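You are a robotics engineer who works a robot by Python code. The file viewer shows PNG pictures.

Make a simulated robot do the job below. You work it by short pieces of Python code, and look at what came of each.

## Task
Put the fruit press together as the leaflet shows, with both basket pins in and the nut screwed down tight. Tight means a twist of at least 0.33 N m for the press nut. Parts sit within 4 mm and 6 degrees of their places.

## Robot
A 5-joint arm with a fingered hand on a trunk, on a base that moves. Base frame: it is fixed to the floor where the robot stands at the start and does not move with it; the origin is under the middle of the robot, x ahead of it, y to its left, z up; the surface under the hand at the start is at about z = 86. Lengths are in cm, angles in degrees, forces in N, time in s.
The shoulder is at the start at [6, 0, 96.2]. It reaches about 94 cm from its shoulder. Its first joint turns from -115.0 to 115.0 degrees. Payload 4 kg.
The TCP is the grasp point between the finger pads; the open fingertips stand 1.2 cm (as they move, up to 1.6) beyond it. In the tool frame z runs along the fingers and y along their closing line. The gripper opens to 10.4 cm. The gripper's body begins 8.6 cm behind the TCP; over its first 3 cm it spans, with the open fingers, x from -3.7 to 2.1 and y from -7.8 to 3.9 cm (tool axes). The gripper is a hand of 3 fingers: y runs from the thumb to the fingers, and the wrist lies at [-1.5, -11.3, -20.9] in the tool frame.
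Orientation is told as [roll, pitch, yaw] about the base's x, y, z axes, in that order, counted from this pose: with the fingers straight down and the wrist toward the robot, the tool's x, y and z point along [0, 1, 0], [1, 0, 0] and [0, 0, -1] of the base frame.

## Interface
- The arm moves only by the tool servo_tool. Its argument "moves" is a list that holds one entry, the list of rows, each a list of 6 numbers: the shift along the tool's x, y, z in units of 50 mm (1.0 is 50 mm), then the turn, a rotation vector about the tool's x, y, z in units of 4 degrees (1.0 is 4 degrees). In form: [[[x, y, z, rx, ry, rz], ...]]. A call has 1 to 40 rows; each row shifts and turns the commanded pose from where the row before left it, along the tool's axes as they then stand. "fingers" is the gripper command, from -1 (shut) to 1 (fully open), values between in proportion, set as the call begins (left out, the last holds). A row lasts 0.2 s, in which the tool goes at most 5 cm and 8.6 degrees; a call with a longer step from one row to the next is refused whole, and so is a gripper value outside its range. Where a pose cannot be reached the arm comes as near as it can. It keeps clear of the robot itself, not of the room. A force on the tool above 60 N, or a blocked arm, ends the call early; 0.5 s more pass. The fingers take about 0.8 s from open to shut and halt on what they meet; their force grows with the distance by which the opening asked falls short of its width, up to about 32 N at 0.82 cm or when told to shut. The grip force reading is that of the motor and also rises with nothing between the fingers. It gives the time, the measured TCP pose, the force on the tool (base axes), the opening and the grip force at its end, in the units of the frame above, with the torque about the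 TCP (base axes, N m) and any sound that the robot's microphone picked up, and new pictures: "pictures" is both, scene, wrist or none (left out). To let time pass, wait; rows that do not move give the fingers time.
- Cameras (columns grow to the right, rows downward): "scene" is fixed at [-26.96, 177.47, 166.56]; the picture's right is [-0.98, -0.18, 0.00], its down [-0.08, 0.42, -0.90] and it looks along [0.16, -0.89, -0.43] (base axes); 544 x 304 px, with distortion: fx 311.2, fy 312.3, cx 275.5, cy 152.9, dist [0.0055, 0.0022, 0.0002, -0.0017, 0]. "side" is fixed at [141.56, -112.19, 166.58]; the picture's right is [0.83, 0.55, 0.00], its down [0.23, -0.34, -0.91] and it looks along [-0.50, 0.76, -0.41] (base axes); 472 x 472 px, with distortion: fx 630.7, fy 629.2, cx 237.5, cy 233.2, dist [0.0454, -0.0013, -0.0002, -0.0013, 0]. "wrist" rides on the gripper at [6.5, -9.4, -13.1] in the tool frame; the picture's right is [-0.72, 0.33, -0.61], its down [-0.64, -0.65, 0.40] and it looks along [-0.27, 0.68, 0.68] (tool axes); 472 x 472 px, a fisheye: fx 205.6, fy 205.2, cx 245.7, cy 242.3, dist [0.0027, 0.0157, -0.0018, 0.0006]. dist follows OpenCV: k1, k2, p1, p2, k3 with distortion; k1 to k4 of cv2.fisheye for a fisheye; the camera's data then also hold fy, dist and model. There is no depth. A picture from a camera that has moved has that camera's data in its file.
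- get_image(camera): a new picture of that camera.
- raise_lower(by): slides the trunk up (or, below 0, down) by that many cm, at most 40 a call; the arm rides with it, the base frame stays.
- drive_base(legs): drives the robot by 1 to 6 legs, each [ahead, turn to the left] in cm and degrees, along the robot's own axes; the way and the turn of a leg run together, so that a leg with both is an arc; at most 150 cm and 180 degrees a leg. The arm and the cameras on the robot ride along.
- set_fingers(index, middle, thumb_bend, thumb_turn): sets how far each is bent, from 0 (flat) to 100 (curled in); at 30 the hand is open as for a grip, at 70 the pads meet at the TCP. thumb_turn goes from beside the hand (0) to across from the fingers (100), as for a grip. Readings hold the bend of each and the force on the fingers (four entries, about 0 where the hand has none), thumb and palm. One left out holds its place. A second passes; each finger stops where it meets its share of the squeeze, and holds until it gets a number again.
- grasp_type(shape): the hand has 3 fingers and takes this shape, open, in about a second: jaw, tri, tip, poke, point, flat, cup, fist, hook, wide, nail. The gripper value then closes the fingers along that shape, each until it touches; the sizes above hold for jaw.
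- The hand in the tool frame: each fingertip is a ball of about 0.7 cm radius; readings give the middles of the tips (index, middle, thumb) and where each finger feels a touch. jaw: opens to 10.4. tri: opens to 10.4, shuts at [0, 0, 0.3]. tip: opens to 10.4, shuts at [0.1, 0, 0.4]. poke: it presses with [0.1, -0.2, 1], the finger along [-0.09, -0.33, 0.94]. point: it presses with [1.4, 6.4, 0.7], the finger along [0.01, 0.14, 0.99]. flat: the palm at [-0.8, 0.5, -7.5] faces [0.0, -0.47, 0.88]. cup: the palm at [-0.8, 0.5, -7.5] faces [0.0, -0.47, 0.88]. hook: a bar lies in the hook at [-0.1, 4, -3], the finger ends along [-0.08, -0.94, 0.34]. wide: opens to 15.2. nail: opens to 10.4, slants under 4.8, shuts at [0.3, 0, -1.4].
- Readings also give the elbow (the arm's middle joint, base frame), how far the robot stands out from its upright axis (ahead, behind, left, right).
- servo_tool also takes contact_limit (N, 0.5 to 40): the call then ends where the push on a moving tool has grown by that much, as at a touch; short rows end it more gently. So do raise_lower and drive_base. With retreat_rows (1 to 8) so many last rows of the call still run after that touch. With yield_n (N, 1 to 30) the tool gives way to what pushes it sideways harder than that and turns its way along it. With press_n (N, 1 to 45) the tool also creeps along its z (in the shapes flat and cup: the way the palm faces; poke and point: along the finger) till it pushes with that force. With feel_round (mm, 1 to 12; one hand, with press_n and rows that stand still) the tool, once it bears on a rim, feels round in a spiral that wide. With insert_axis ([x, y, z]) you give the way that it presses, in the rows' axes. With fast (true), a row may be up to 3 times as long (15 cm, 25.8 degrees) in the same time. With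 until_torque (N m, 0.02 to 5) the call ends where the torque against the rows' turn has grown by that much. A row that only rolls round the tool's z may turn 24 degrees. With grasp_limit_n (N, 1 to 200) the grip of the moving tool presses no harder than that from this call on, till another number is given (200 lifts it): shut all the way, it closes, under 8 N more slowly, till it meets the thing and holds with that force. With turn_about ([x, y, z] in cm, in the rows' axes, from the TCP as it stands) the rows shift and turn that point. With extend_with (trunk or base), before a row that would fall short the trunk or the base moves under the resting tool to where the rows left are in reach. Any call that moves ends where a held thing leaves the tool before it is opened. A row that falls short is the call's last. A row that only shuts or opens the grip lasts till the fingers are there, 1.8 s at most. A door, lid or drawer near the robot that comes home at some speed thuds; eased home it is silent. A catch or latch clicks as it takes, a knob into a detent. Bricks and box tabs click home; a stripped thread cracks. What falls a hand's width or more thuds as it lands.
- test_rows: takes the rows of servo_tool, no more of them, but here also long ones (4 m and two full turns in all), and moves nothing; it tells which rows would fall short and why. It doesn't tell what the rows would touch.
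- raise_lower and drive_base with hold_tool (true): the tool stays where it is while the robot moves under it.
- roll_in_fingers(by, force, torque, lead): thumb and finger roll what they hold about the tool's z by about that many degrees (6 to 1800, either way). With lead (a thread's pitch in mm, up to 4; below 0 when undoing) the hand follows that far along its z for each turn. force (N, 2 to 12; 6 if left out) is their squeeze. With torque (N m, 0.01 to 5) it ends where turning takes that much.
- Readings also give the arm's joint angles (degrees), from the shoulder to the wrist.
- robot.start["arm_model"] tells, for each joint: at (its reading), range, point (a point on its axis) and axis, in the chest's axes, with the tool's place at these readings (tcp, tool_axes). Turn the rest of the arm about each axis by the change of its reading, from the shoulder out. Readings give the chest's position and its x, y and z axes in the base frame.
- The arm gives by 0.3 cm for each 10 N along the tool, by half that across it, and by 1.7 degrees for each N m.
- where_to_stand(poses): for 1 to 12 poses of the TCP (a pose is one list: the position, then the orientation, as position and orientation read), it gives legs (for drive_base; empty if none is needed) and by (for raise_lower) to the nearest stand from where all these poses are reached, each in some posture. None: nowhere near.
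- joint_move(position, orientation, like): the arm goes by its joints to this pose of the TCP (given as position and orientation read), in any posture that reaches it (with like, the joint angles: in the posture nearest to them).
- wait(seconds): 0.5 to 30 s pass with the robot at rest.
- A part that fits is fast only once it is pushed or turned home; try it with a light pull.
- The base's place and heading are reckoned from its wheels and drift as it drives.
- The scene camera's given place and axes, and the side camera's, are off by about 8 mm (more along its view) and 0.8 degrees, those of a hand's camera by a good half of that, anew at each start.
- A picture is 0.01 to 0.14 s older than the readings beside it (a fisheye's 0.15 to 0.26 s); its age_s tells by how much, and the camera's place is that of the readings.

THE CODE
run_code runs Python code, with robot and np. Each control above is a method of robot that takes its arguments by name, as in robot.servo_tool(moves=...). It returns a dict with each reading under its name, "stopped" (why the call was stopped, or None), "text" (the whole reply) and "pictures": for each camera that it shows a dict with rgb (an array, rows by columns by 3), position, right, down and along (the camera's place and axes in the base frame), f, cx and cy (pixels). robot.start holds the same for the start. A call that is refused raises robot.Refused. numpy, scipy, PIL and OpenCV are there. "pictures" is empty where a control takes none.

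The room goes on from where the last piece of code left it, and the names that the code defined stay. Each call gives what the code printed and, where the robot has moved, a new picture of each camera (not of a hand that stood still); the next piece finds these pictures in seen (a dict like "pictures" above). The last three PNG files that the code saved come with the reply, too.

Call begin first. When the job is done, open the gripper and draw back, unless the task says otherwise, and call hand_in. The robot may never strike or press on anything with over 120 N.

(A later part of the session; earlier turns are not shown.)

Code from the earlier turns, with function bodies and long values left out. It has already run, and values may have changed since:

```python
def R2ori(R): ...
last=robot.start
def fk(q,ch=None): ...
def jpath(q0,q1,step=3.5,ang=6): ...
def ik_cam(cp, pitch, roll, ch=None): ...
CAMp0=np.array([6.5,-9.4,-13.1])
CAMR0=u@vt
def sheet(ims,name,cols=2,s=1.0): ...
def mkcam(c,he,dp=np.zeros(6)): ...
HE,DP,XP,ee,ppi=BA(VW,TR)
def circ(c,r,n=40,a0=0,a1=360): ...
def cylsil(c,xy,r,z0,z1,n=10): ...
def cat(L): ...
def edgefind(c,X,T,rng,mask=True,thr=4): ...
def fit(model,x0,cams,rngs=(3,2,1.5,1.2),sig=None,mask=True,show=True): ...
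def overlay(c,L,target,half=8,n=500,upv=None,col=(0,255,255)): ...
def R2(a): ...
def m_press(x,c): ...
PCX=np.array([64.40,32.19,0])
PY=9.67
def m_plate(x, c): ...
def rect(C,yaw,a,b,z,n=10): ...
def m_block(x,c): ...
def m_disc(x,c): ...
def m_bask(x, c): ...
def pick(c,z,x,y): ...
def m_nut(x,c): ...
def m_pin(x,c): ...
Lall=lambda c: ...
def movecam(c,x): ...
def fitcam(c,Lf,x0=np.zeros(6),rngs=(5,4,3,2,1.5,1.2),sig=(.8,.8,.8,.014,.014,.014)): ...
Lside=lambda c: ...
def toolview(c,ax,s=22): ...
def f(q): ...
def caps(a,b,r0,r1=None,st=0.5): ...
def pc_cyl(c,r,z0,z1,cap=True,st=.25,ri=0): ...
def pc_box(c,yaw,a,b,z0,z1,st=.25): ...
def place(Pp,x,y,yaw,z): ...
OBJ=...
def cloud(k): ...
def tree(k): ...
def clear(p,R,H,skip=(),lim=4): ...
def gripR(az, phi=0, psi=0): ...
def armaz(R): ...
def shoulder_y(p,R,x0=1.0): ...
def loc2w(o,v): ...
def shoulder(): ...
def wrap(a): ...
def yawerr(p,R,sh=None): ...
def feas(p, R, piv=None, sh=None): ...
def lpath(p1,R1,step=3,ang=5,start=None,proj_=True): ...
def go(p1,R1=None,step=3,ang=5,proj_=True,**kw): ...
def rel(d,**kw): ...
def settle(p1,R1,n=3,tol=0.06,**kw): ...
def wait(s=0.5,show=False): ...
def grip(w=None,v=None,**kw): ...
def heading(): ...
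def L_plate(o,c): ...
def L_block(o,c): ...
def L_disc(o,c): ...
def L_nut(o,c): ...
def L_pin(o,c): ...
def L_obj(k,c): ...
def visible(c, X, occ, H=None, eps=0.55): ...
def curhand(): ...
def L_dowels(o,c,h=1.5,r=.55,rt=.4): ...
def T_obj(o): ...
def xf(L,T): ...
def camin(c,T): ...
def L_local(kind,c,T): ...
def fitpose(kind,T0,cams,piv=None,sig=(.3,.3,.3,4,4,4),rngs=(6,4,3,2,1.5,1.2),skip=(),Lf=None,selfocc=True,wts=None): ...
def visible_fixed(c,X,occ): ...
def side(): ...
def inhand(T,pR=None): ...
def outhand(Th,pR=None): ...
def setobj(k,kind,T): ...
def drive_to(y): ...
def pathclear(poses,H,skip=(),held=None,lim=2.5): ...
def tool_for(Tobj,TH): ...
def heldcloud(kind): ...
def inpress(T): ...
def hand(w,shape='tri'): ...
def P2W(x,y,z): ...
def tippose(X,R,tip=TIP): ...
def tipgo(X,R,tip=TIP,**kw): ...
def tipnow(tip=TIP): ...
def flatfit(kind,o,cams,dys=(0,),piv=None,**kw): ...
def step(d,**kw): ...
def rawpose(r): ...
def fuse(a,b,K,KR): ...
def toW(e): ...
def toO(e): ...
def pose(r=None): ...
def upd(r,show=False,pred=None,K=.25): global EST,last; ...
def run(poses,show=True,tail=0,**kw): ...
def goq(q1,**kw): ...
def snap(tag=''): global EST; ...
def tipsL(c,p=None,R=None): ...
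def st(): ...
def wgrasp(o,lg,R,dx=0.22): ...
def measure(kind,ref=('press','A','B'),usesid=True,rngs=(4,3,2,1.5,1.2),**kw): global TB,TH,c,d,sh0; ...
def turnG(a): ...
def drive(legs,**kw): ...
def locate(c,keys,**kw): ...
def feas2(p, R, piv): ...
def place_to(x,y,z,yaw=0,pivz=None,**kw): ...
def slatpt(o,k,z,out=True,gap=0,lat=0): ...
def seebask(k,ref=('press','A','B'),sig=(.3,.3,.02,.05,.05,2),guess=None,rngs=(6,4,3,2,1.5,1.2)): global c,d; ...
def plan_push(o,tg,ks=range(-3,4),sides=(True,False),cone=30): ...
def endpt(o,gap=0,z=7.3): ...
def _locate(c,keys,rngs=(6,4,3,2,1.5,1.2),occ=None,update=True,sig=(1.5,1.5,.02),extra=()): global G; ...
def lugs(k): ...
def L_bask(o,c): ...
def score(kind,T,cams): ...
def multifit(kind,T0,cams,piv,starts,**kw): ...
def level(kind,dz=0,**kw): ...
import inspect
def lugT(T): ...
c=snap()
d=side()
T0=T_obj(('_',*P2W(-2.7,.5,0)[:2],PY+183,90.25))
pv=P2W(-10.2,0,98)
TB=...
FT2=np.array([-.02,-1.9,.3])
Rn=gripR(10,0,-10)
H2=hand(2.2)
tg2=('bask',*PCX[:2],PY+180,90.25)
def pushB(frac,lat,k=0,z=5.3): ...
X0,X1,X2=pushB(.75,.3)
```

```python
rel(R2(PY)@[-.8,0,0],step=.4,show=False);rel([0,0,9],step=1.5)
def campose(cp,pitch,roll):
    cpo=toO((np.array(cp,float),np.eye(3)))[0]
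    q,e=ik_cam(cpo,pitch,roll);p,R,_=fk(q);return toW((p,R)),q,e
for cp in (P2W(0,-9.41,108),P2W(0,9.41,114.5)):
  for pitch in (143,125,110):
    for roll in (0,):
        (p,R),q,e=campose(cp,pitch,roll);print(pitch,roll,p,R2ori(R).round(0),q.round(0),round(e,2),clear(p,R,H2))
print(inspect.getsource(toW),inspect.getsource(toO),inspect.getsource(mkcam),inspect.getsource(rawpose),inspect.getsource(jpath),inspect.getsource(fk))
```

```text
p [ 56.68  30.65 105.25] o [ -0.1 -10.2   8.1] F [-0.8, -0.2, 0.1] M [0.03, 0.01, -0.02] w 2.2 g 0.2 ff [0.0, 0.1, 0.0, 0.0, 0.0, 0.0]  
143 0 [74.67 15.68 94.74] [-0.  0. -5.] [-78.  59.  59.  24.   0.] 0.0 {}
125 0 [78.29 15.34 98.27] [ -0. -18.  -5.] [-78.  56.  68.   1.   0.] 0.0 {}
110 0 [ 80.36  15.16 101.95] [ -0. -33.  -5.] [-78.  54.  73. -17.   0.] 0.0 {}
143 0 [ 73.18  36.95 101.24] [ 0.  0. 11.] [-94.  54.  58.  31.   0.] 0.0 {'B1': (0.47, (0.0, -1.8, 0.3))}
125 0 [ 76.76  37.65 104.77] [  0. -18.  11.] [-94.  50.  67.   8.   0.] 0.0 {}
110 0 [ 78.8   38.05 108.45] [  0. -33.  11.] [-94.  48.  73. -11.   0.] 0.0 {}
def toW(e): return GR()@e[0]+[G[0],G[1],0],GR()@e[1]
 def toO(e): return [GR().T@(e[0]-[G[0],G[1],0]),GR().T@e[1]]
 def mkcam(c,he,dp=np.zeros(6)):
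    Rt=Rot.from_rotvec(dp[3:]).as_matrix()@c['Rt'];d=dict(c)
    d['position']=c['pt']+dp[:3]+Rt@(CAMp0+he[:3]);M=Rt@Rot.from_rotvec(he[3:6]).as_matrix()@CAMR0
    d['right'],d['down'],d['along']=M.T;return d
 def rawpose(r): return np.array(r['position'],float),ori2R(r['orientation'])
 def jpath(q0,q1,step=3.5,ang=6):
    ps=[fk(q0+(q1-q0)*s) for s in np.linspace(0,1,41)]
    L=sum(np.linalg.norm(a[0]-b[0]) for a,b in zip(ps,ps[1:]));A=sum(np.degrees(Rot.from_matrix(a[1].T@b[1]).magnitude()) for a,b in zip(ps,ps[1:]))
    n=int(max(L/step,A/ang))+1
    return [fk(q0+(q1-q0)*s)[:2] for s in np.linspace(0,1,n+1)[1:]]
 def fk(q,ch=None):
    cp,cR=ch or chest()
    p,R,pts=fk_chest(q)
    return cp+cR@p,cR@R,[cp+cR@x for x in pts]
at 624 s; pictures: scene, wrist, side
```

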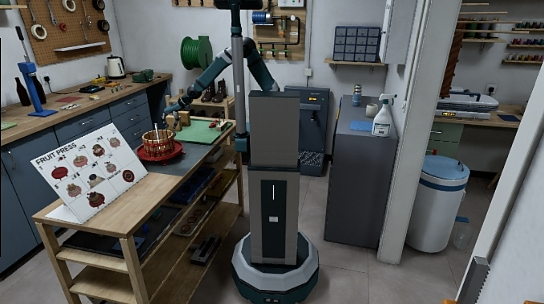

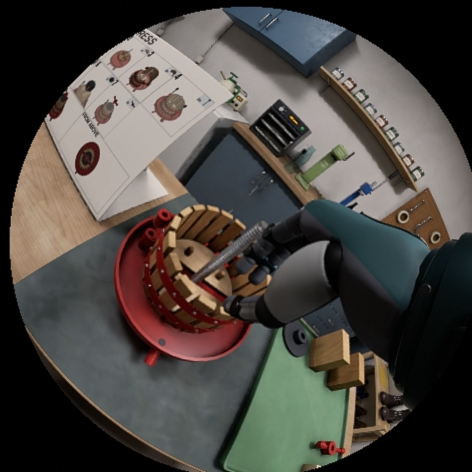

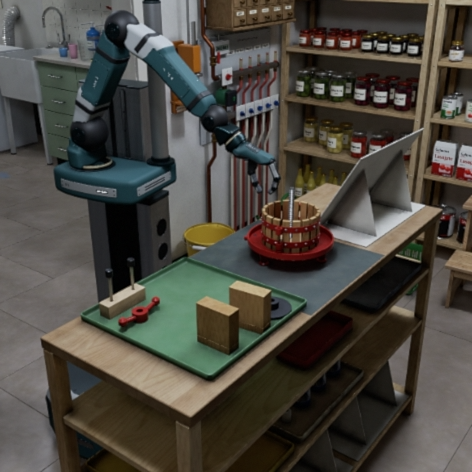

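```python
def safego(way,H,step=3,ang=5,minc=1.0,skip=(),held=None,**kw):
    ps=[];s=pose()
    for p,R in way:
        ps+=lpath(np.array(p,float),R,step,ang,start=s);s=ps[-1]
    o=pathclear(ps,H,skip=skip,held=held);print('clear',o)
    if all(v[0]>minc for v in o.values()): run(ps,**kw);return True
    print('NOT RUN');return False
(p,R),q,e=campose(P2W(0,-9.41,107),141,0)
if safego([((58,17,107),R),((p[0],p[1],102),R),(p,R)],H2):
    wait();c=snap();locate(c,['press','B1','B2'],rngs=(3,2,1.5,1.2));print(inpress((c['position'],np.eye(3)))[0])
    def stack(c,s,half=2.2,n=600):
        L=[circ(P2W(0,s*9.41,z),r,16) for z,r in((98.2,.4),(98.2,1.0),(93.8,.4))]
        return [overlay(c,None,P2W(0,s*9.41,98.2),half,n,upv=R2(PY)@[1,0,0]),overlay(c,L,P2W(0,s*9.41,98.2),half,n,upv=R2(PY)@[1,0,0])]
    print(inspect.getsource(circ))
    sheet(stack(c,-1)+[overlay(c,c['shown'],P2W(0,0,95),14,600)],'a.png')
```

```text
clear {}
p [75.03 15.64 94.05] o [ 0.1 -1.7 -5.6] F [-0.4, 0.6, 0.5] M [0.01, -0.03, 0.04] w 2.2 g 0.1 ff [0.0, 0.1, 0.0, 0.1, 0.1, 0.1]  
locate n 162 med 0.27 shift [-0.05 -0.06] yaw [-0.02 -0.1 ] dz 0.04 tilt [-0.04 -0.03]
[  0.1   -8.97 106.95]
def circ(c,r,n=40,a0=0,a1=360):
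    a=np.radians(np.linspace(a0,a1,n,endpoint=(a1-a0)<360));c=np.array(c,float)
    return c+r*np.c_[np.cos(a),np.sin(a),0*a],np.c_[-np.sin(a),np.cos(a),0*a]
at 628 s; pictures: scene, wrist, side, a.png
```

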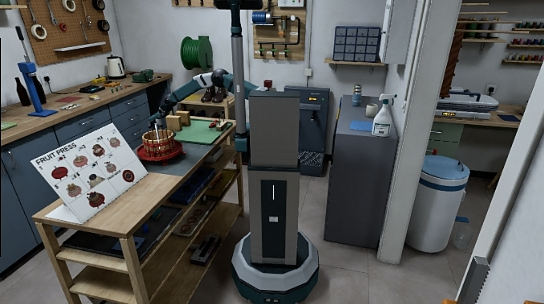

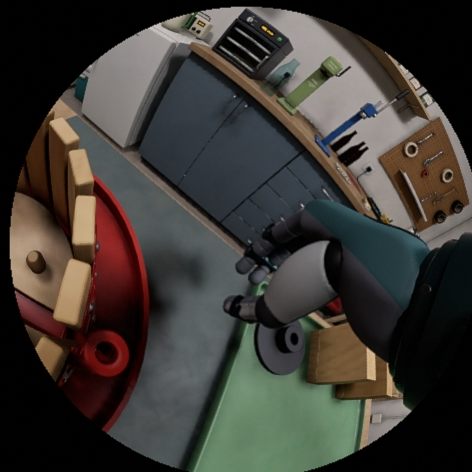

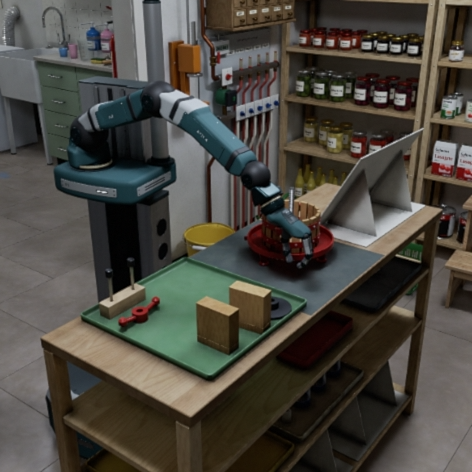

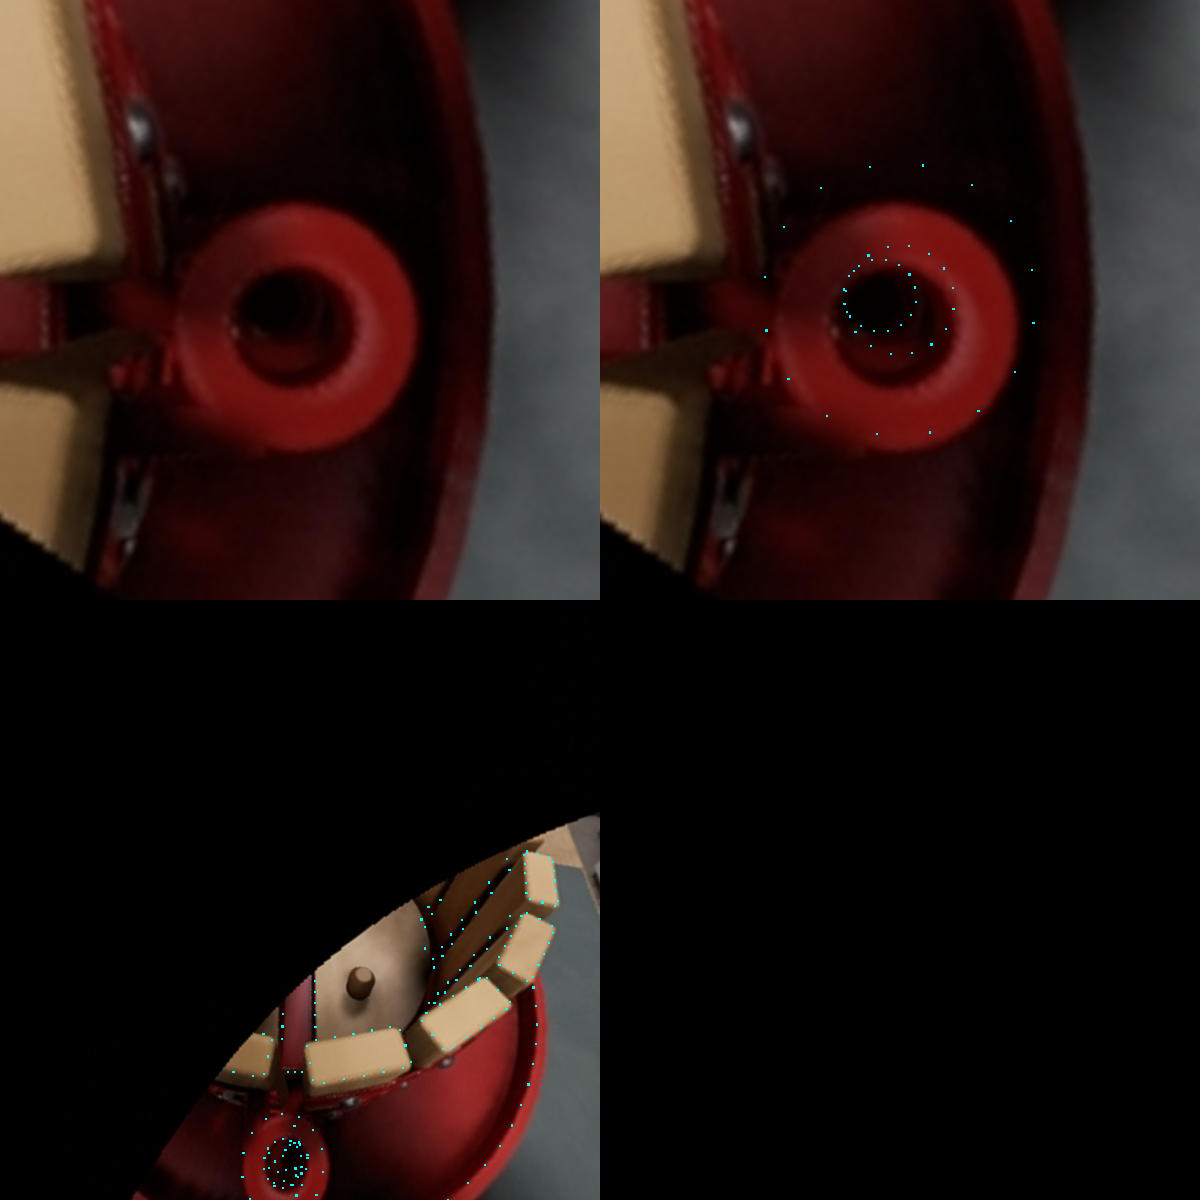

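```python
cR=c
def campose(cp,pitch,roll):
    cp=np.array(cp,float);t=cp.copy()
    for i in range(3):
        q,e=ik_cam(toO((t,np.eye(3)))[0],pitch,roll);p,R=toW(fk(q)[:2]);t+=cp-(p+R@(CAMp0+HE[:3]))
    return (p,R),q,e
for z,pitch,roll in ((115.5,141,0),(113,132,0),(110,135,-40),(108,143,-60),(108,143,-80),(108,150,-70),(108,160,-70)):
    (p,R),q,e=campose(P2W(0,9.41,z),pitch,roll);al=R@CAMR0[:,2];print(z,pitch,roll,p,q.round(0),round(e,2),'offaxis',np.degrees(np.arccos(-al[2])).round(0),clear(p,R,H2))
for z,pitch,roll in ((110,135,40),(108,143,60),(108,143,80),(108,150,70),(108,160,70)):
    (p,R),q,e=campose(P2W(0,9.41,z),pitch,roll);al=R@CAMR0[:,2];print(z,pitch,roll,p,q.round(0),round(e,2),'offaxis',np.degrees(np.arccos(-al[2])).round(0),clear(p,R,H2))
```

```text
115.5 141 0 [ 73.7   36.55 102.68] [-94.  53.  58.  30.   0.] 0.0 offaxis 49.0 {'B1': (1.86, (0.0, -1.8, 0.3))}
113 132 0 [ 75.55  36.9  101.87] [-94.  53.  64.  15.   0.] 0.0 offaxis 57.0 {'B1': (2.09, (0.0, -1.8, 0.3))}
110 135 -40 [ 78.    39.56 101.46] [-97.  62.  45.  28. -40.] 0.0 offaxis 61.0 {'leaf': (3.64, (1.0, 2.1, -8.6))}
108 143 -60 [77.57 41.87 98.56] [-100.   73.   26.   43.  -60.] 0.0 offaxis 54.0 {'leaf': (1.45, (1.0, 0.3, -9.4))}
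108 143 -80 [77.54 44.86 99.14] [-103.   73.   26.   43.  -80.] 0.0 offaxis 54.0 {'leaf': (-1.28, (1.0, 0.3, -9.4))}
108 150 -70 [75.62 42.69 97.13] [-101.   80.   13.   57.  -70.] 2.47 offaxis 47.0 {'leaf': (0.19, (1.0, 1.2, -9.0))}
108 160 -70 [71.93 41.5  94.89] [-101.   81.   13.   66.  -70.] 7.79 offaxis 37.0 {'press': (0.96, (0.9, 1.8, 0.4)), 'leaf': (0.35, (1.0, 2.5, -8.4)), 'B1': (1.31, (0.0, -2.6, -2.2))}
110 135 40 [71.63 38.09 95.24] [-94.  52.  78.   5.  40.] 0.0 offaxis 44.0 {'press': (-2.32, (-1.6, -6.3, -14.2)), 'A': (2.55, (0.0, -1.8, 0.3)), 'B1': (-0.78, (0.1, -2.7, -2.7))}
108 143 60 [68.12 39.5  91.42] [-95.  53.  81.   9.  60.] 0.0 offaxis 31.0 {'press': (-1.07, (-1.7, -1.8, -10.4)), 'A': (-0.75, (-1.1, 4.6, -2.9)), 'B': (3.05, (0.0, -2.6, -1.7)), 'B1': (-0.84, (1.1, 3.0, -4.8)), 'B2': (1.02, (0.3, -3.3, -5.6))}
108 143 80 [67.12 41.78 91.02] [-97.  52.  85.   5.  80.] 0.0 offaxis 25.0 {'press': (-0.0, (0.0, -1.8, 0.3)), 'A': (-0.73, (-1.2, 4.2, -5.1)), 'B': (2.26, (-1.5, 0.3, -9.4)), 'B1': (-1.22, (0.3, -3.0, -6.9)), 'B2': (-1.08, (-2.6, -5.0, -11.8))}
108 150 70 [65.54 40.13 90.75] [-96.  52.  83.  15.  70.] 0.0 offaxis 22.0 {'press': (-1.17, (-1.5, 1.6, -8.8)), 'A': (-0.78, (-1.2, 4.3, -4.7)), 'B': (1.61, (0.0, -2.6, -1.7)), 'B1': (-0.72, (0.1, -2.7, -2.7)), 'B2': (-0.89, (0.3, -3.3, -5.6))}
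108 160 70 [62.58 39.45 90.6 ] [-96.  51.  81.  28.  70.] 0.0 offaxis 15.0 {'press': (-1.2, (-0.3, 2.5, -8.4)), 'A': (-0.78, (1.0, 3.2, -3.4)), 'B': (0.3, (-1.2, 4.2, -5.1)), 'B1': (-0.04, (0.9, 1.8, 0.4)), 'B2': (-1.09, (0.3, -3.3, -5.6))}
at 628 s; pictures: none, as the robot has not moved
```

```python
(p,R),q,e=campose(P2W(0,9.41,113),134,0);p0,R0_=pose()
if safego([((p0[0],p0[1],110),R0_),((p[0]+1,p[1],110),R),(p,R)],H2):
    wait();c=snap();locate(c,['press','B1','B2'],rngs=(3,2,1.5,1.2));print(inpress((c['position'],np.eye(3)))[0])
    sheet(stack(c,1)+[overlay(c,c['shown'],P2W(0,0,95),14,600)],'a.png')
```

```text
clear {'B1': (1.58, (0.0, -1.8, 0.3), (75.2, 36.8, 101.5))}
p [ 75.04  36.67 101.38] o [ 0.  -9.  10.7] F [-0.5, -0.5, 0.6] M [0.01, 0.0, 0.01] w 2.2 g 0.0 ff [0.0, 0.1, 0.1, 0.1, 0.0, 0.1]  
locate n 371 med 0.28 shift [0.17 0.07] yaw [-0.01 -0.07] dz -0.13 tilt [0.11 0.12]
[  0.06   9.37 112.78]
at 632 s; pictures: scene, wrist, side, a.png
```

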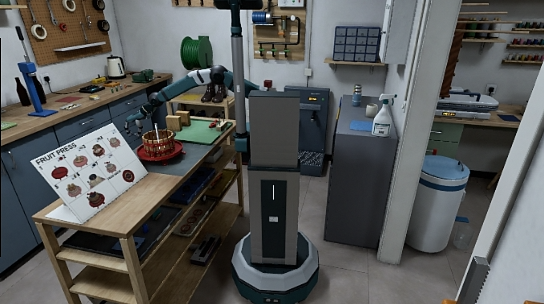

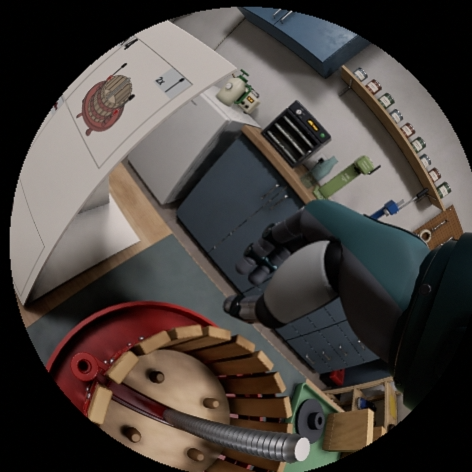

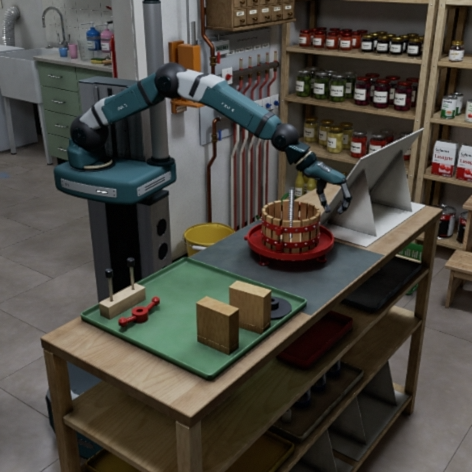

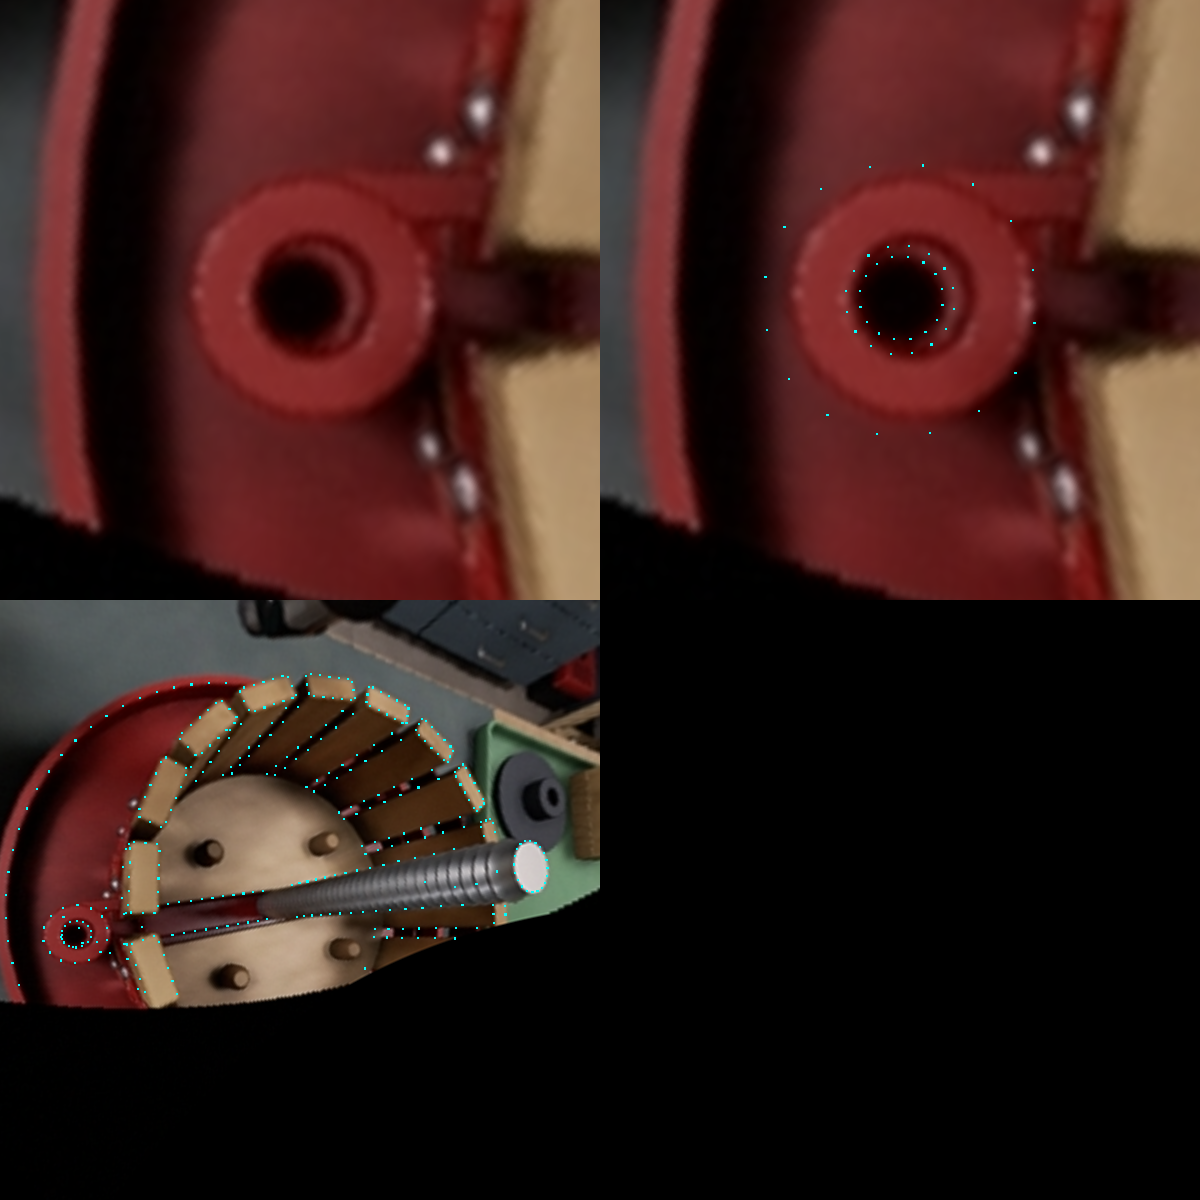

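```python
OBJ['B2']=('bask',*P2W(-.1,.02,0)[:2],PY+180-.55,90.25)
p0,R0_=pose();pP=np.array([45.2,-12.6,104.]);RP=feas(pP,gripR(-36))[1]
if safego([((p0[0],p0[1],112),R0_),((60,15,112),gripR(0)),(pP,RP)],H2,step=3.5):
    upd(robot.grasp_type(shape='tip'));print(last['fingertips'])
    grip(3.4,grasp_limit_n=6)
    wait();c=snap();locate(c,['K1','K2','disc','nut','P1','P2'],rngs=(4,3,2,1.5,1.2));d=side()
    sheet([overlay(c,c['shown'],(45,-15,94),9,700),overlay(c,tipsL(c),pose()[0],7,700),overlay(d,L_obj(OBJ['P1'],d)+L_obj(OBJ['P2'],d),(45,-15,96),12,700)],'a.png')
```

```text
clear {}
p [ 45.2  -12.23 104.31] o [  0.   -0.3 -37.9] F [-0.7, -0.1, 0.3] M [-0.02, -0.04, -0.01] w 2.2 g 0.1 ff [0.1, 0.1, 0.0, 0.1, 0.1, 0.0]  
[[0.07, 5.71, 0.18], [-0.91, -0.51, -4.37], [0.01, -5.85, 0.22]]
p [ 45.18 -12.29 104.29] o [  0.   -0.3 -37.9] F [0.4, 0.1, -1.1] M [0.02, -0.01, -0.01] w 3.54 g 0.1 ff [0.0, 0.0, 0.0, 0.0, 0.0, 0.0]  ['mean force: [-0.01, -0.07, -0.18]']
   tips [[-0.03, 2.07, 0.38], [-0.9, -0.39, -4.84], [0.03, -2.51, 0.27]]
locate n 324 med 0.19 shift [ 0.   -0.11] yaw [0.01 0.06] dz 0.05 tilt [0.05 0.07]
Traceback (most recent call last):
  File "code109", line 7, in <module>
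    sheet([overlay(c,c['shown'],(45,-15,94),9,700),overlay(c,tipsL(c),pose()[0],7,700),overlay(d,L_obj(OBJ['P1'],d)+L_obj(OBJ['P2'],d),(45,-15,96),12,700)],'a.png')
                                                                                                 ~~~~~^^^^^^^^^^^^^
  File "code29", line 14, in L_obj
    o=OBJ[k];return dict(plate=L_plate,bask=L_bask,block=L_block,disc=L_disc,nut=L_nut,pin=L_pin)[o[0]](o,c)
      ~~~^^^
KeyError: ('pin', 45.2, -12.6, 0, 86.3)
at 641 s; pictures: scene, wrist, side
```

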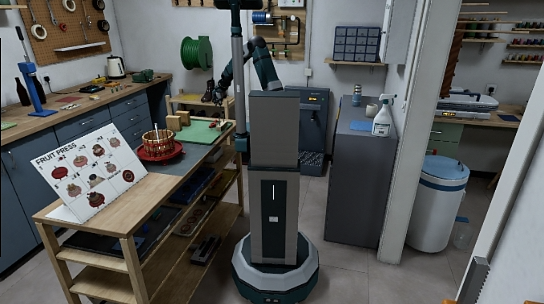

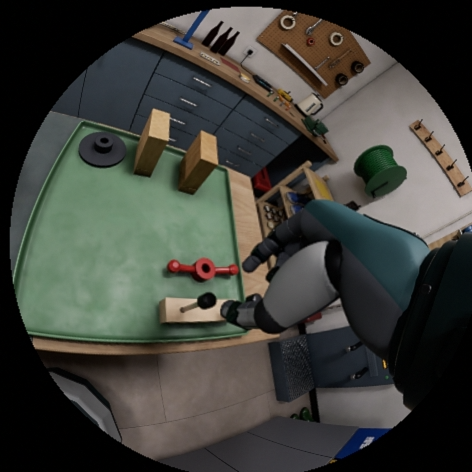

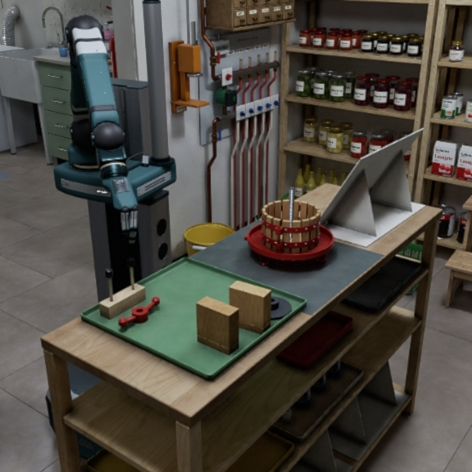

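```python
sh0=c['shown']
TP=fitpose('pin',T_obj(OBJ['P1']),[c,d],piv=loc2w(OBJ['P1'],(0,0,11)),sig=(.3,.3,.02,2,2,.01),rngs=(3,2,1.5,1.2),skip=['P1'],wts=[1,.5],selfocc=False)
print(TP[0]+TP[1]@[0,0,11])
sheet([overlay(c,None,(45,-13,94),5,700),overlay(c,c['shown'],(45,-13,94),5,700),overlay(c,tipsL(c),pose()[0],7,700),overlay(d,d['shown'],(45,-15,96),10,700)],'a.png')
```

```text
pose pin [ 45.23 -12.62  86.3 ] rpy [-0.36 -0.25  0.  ] d [-0.01  0.05 -0.  ] [(28, 0.19), (37, 0.21)]
[ 45.19 -12.55  97.3 ]
at 641 s; pictures: a.png
```

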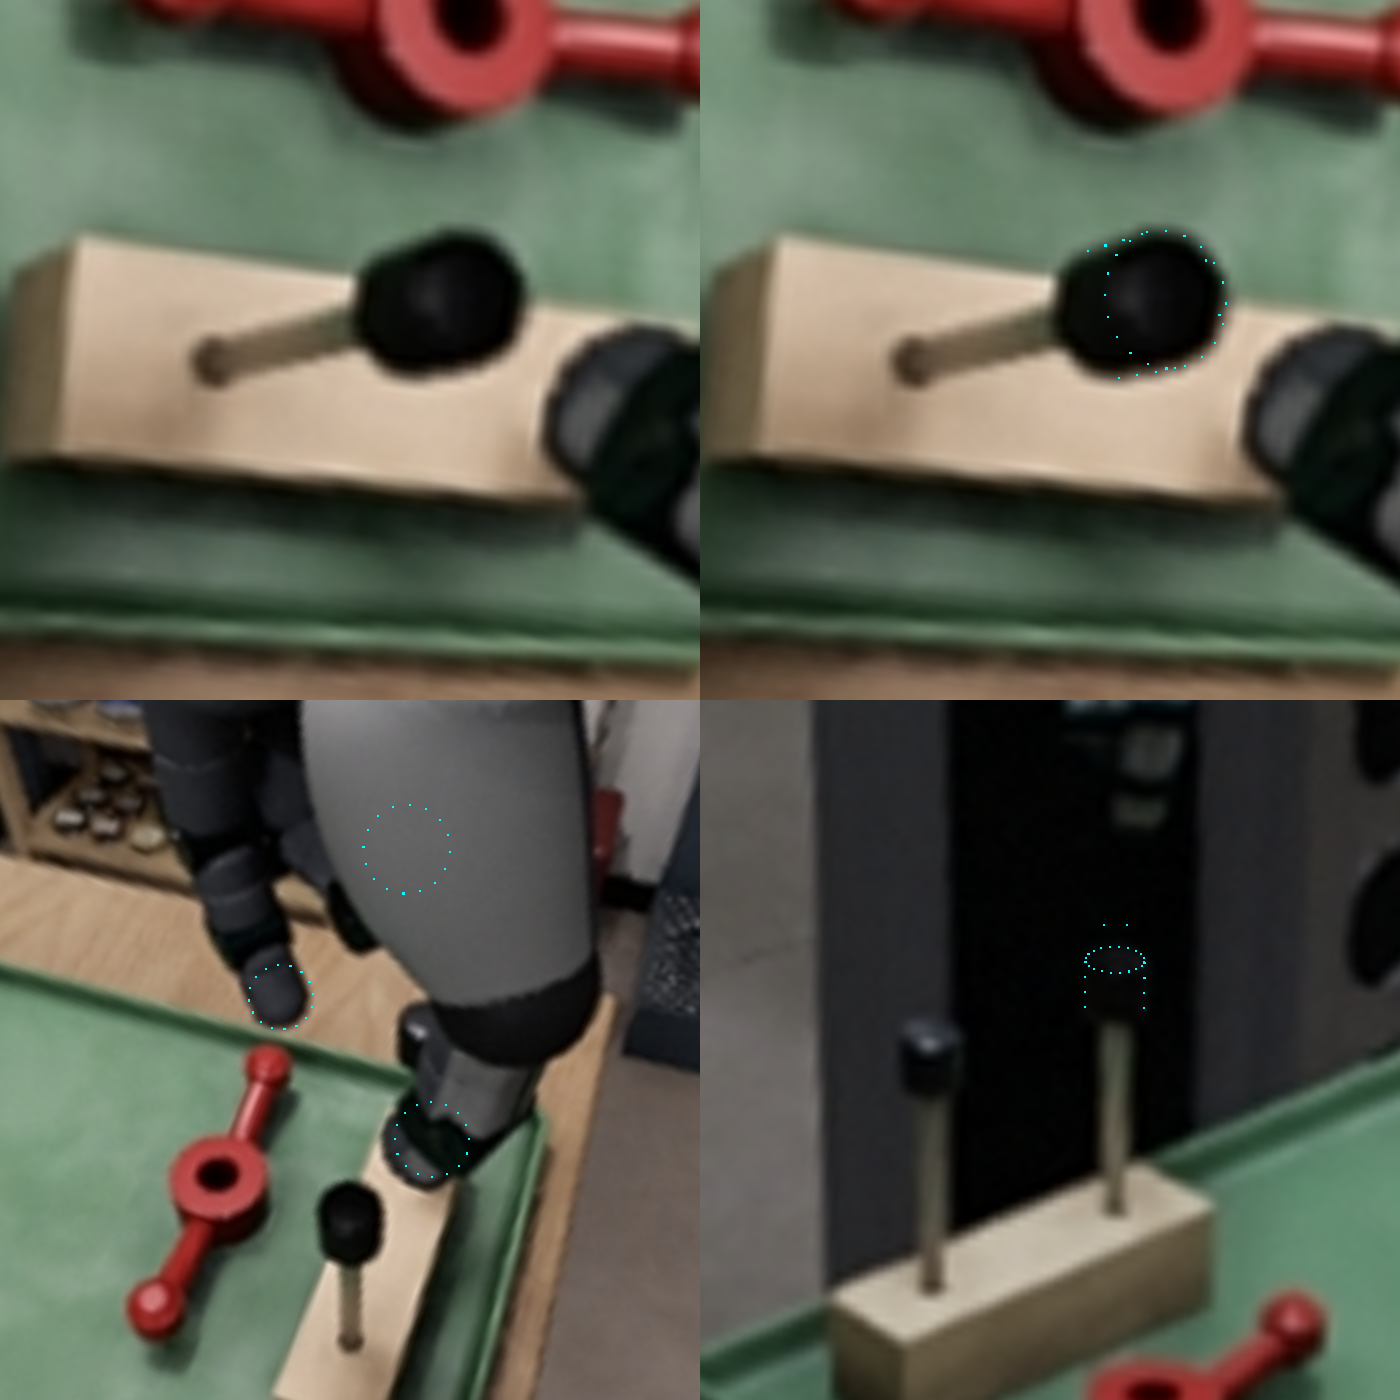

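```python
PINLO=[4.0]
def L_pin(o,c):
    cx,cy,z=o[1],o[2],o[4]
    return [circ((cx,cy,z+11.72),.78,16)]+cylsil(c,(cx,cy),.85,z+10.1,z+11.5,4)+cylsil(c,(cx,cy),.31,z+PINLO[0],z+9.0,12)
def handtip(w):
    H=hand(w,'tri');return H
Ht=hand(3.4)
Xh=np.array([45.2,-12.57,97.15]);PT=np.array([0,-.15,.33])
tipgo(Xh+[0,0,3],RP,PT,step=1.5,show=False);tipgo(Xh,RP,PT,step=.7,contact_limit=3)
wait();c=snap();locate(c,['K1','K2','disc','nut'],rngs=(3,2,1.5,1.2));d=side()
TP=fitpose('pin',T_obj(OBJ['P1']),[c,d],piv=loc2w(OBJ['P1'],(0,0,11)),sig=(.3,.3,.1,2,2,.01),rngs=(3,2,1.5,1.2),skip=['P1'],wts=[1,.5],selfocc=False)
p,R=pose();print('head in tool',R.T@(TP[0]+TP[1]@[0,0,10.85]-p),last['fingertips'])
sheet([overlay(c,None,Xh,4,700),overlay(c,c['shown']+tipsL(c),Xh,4,700),overlay(d,d['shown']+tipsL(d),(45,-13,96),8,700)],'a.png')
```

```text
p [ 45.35 -12.73  97.47] o [  0.  -0. -38.] F [0.4, 0.2, -0.3] M [0.02, 0.02, -0.01] w 3.69 g 0.1 ff [0.0, 0.0, 0.0, 0.0, 0.0, 0.0]  
locate n 252 med 0.19 shift [ 0.11 -0.03] yaw [0.01 0.03] dz 0.03 tilt [0.01 0.05]
pose pin [ 45.19 -12.46  86.34] rpy [1.3  0.25 0.  ] d [ 0.03 -0.11  0.04] [(43, 0.22), (23, 0.16)]
head in tool [-0.05 -0.26  0.3 ] [[0.1, 2.39, 0.39], [-0.85, -0.37, -4.67], [-0.09, -2.48, 0.33]]
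at 644 s; pictures: scene, wrist, side, a.png
```

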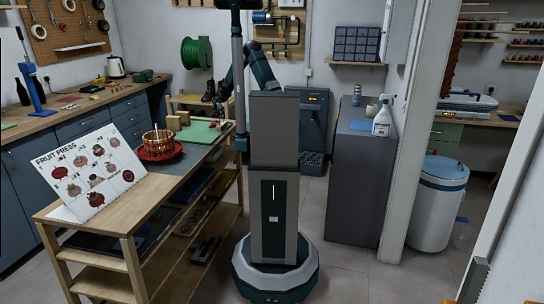

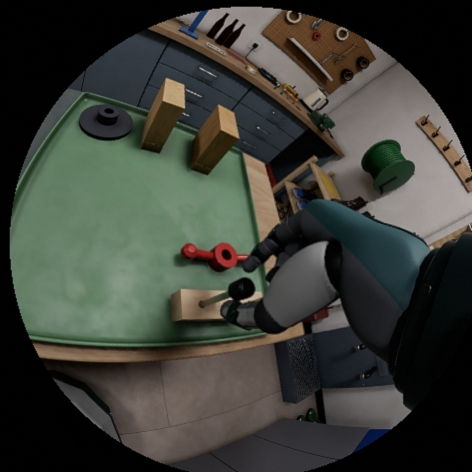

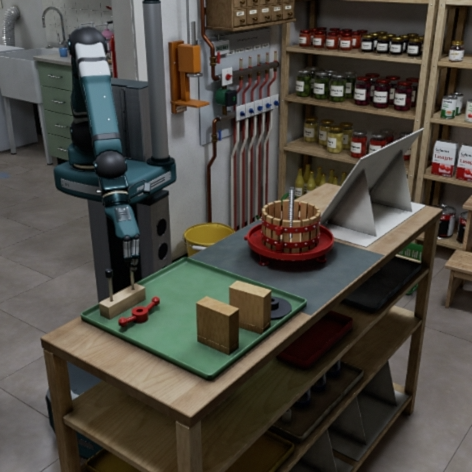

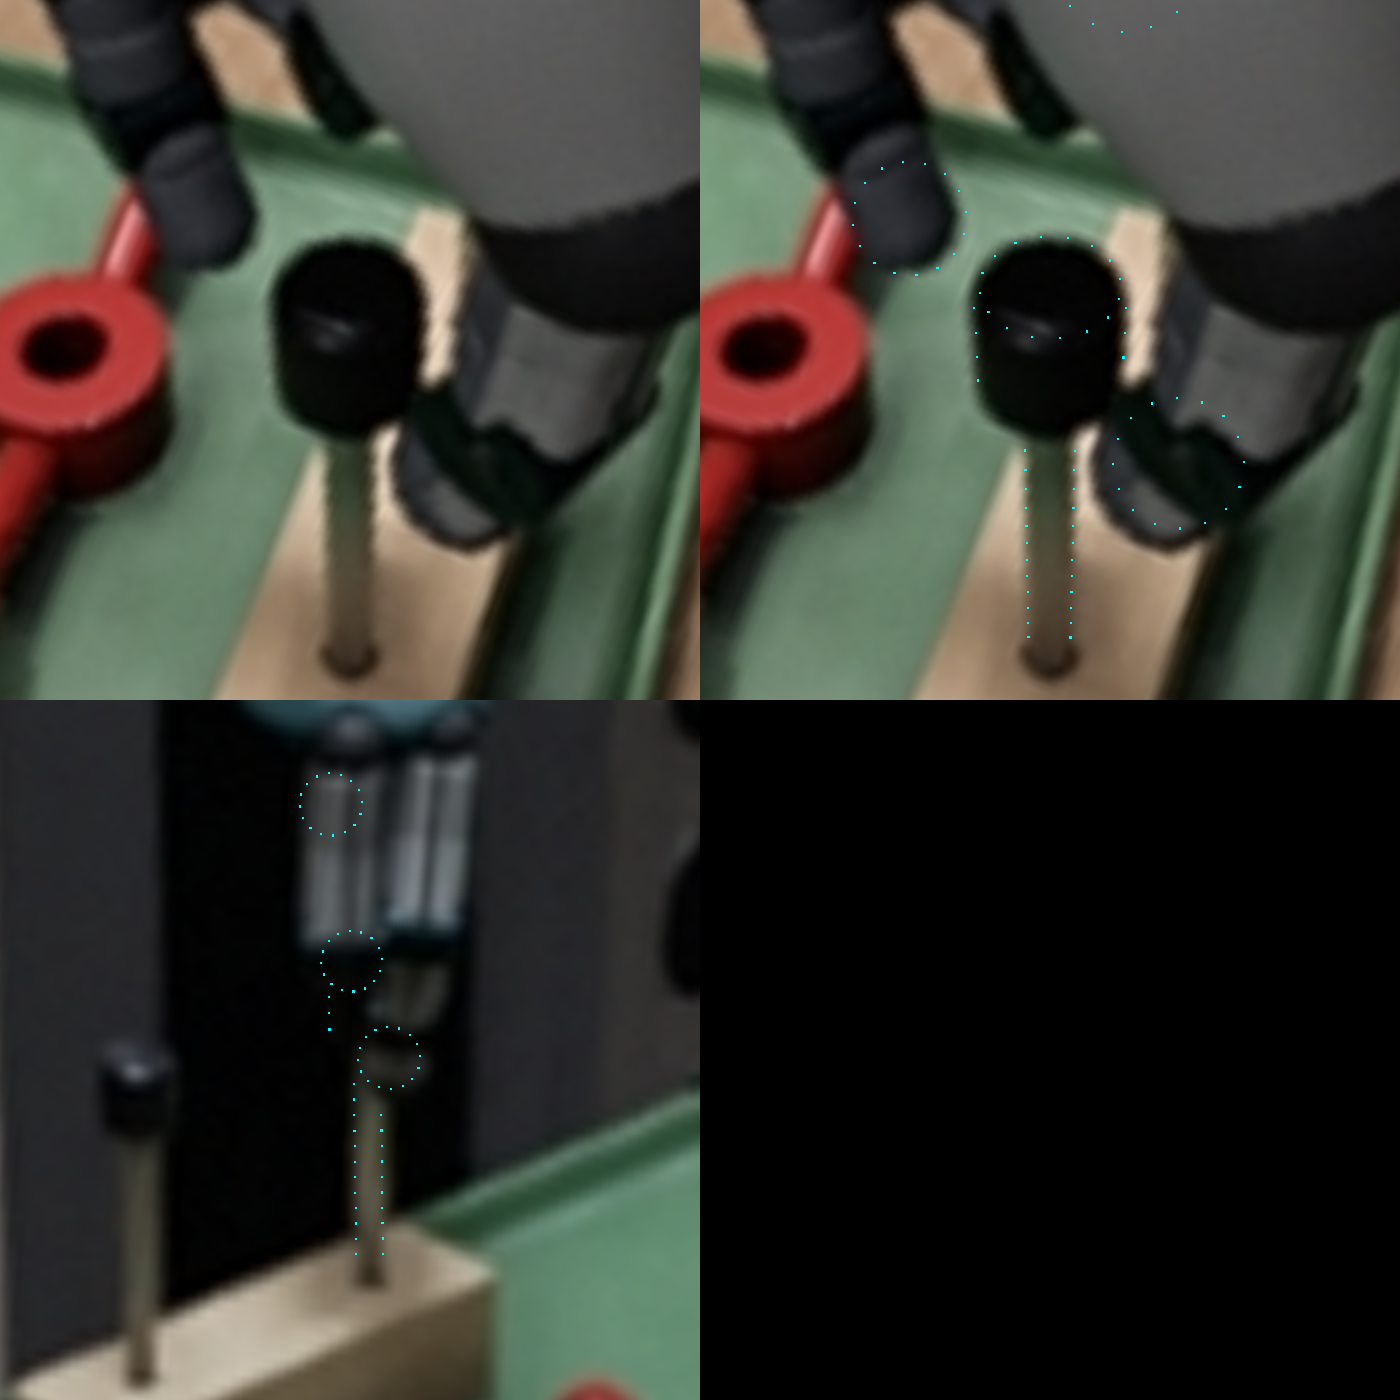

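```python
p,R=pose();rel(R@[-.05,-.18,0],step=.2,show=False)
grip(v=-1,grasp_limit_n=6);wait(1,show=True);print(last['fingertips'])
rel([0,0,1.2],step=.4,contact_limit=4);wait(show=True)
c=snap();locate(c,['K1','K2','disc','nut'],rngs=(3,2,1.5,1.2));d=side()
T0=(TP[0]+[0,0,1.2],np.eye(3))
TP1=fitpose('pin',T0,[c,d],piv=T0[0]+[0,0,11],sig=(.3,.3,.2,2,2,.01),rngs=(3,2,1.5,1.2),skip=['P1'],wts=[1,.5],selfocc=False)
p,R=pose();print('head in tool',R.T@(TP1[0]+TP1[1]@[0,0,10.85]-p),last['fingertips'])
sheet([overlay(c,None,Xh,4,700),overlay(c,c['shown']+tipsL(c),Xh,4,700),overlay(d,d['shown']+tipsL(d),(45,-13,96),8,700)],'a.png')
```

```text
p [ 45.31 -12.78  97.51] o [ -0.1  -0.1 -38. ] F [-0.5, -0.3, -0.4] M [0.0, 0.01, 0.02] w 1.59 g 5.9 ff [4.7, 0.0, 0.1, 0.0, 4.9, 0.0]  ['mean force: [0.0, -0.02, 0.23]', 'touch: [[0.14, 0.79, 0.42], -, [0.09, -0.96, 0.32]]']
   tips [[0.13, 1.21, 0.4], [-0.88, -0.27, -5.32], [0.05, -1.61, 0.3]]
p [ 45.31 -12.78  97.51] o [ -0.1  -0.1 -38. ] F [0.0, 0.0, -0.6] M [0.02, 0.02, 0.03] w 1.59 g 5.8 ff [4.7, 0.1, 0.1, 0.0, 4.7, 0.1]  ['mean force: [-0.06, -0.19, 0.21]', 'touch: [[0.2, 0.85, 0.35], -, [0.08, -0.99, 0.32]]']
[[0.13, 1.21, 0.4], [-0.91, -0.31, -5.87], [0.05, -1.61, 0.3]]
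p [ 45.33 -12.79  98.7 ] o [ -0.1  -0.1 -38. ] F [-0.7, -0.3, 0.0] M [0.0, 0.01, 0.0] w 1.57 g 6.1 ff [4.6, 0.0, 0.1, 0.0, 4.5, 0.1]  ['touch: [[0.12, 0.76, 0.36], -, [0.08, -0.96, 0.39]]']
p [ 45.33 -12.79  98.7 ] o [ -0.1  -0.1 -38. ] F [-0.7, 0.5, -0.8] M [-0.03, -0.01, -0.01] w 1.57 g 6.3 ff [4.6, 0.0, 0.0, 0.0, 4.6, 0.1]  ['mean force: [-0.24, 0.4, -0.34]', 'touch: [[0.2, 0.84, 0.47], -, [0.08, -0.97, 0.28]]']
locate n 257 med 0.18 shift [-0.04  0.11] yaw [0.   0.03] dz -0.01 tilt [0.04 0.07]
pose pin [ 45.18 -12.4   87.62] rpy [0.4  1.15 0.  ] d [ 0.21 -0.02  0.07] [(36, 0.15), (26, 0.26)]
head in tool [ 0.27 -0.06  0.22] [[0.13, 1.21, 0.4], [-0.91, -0.31, -5.87], [0.05, -1.61, 0.3]]
at 650 s; pictures: scene, wrist, side, a.png
```

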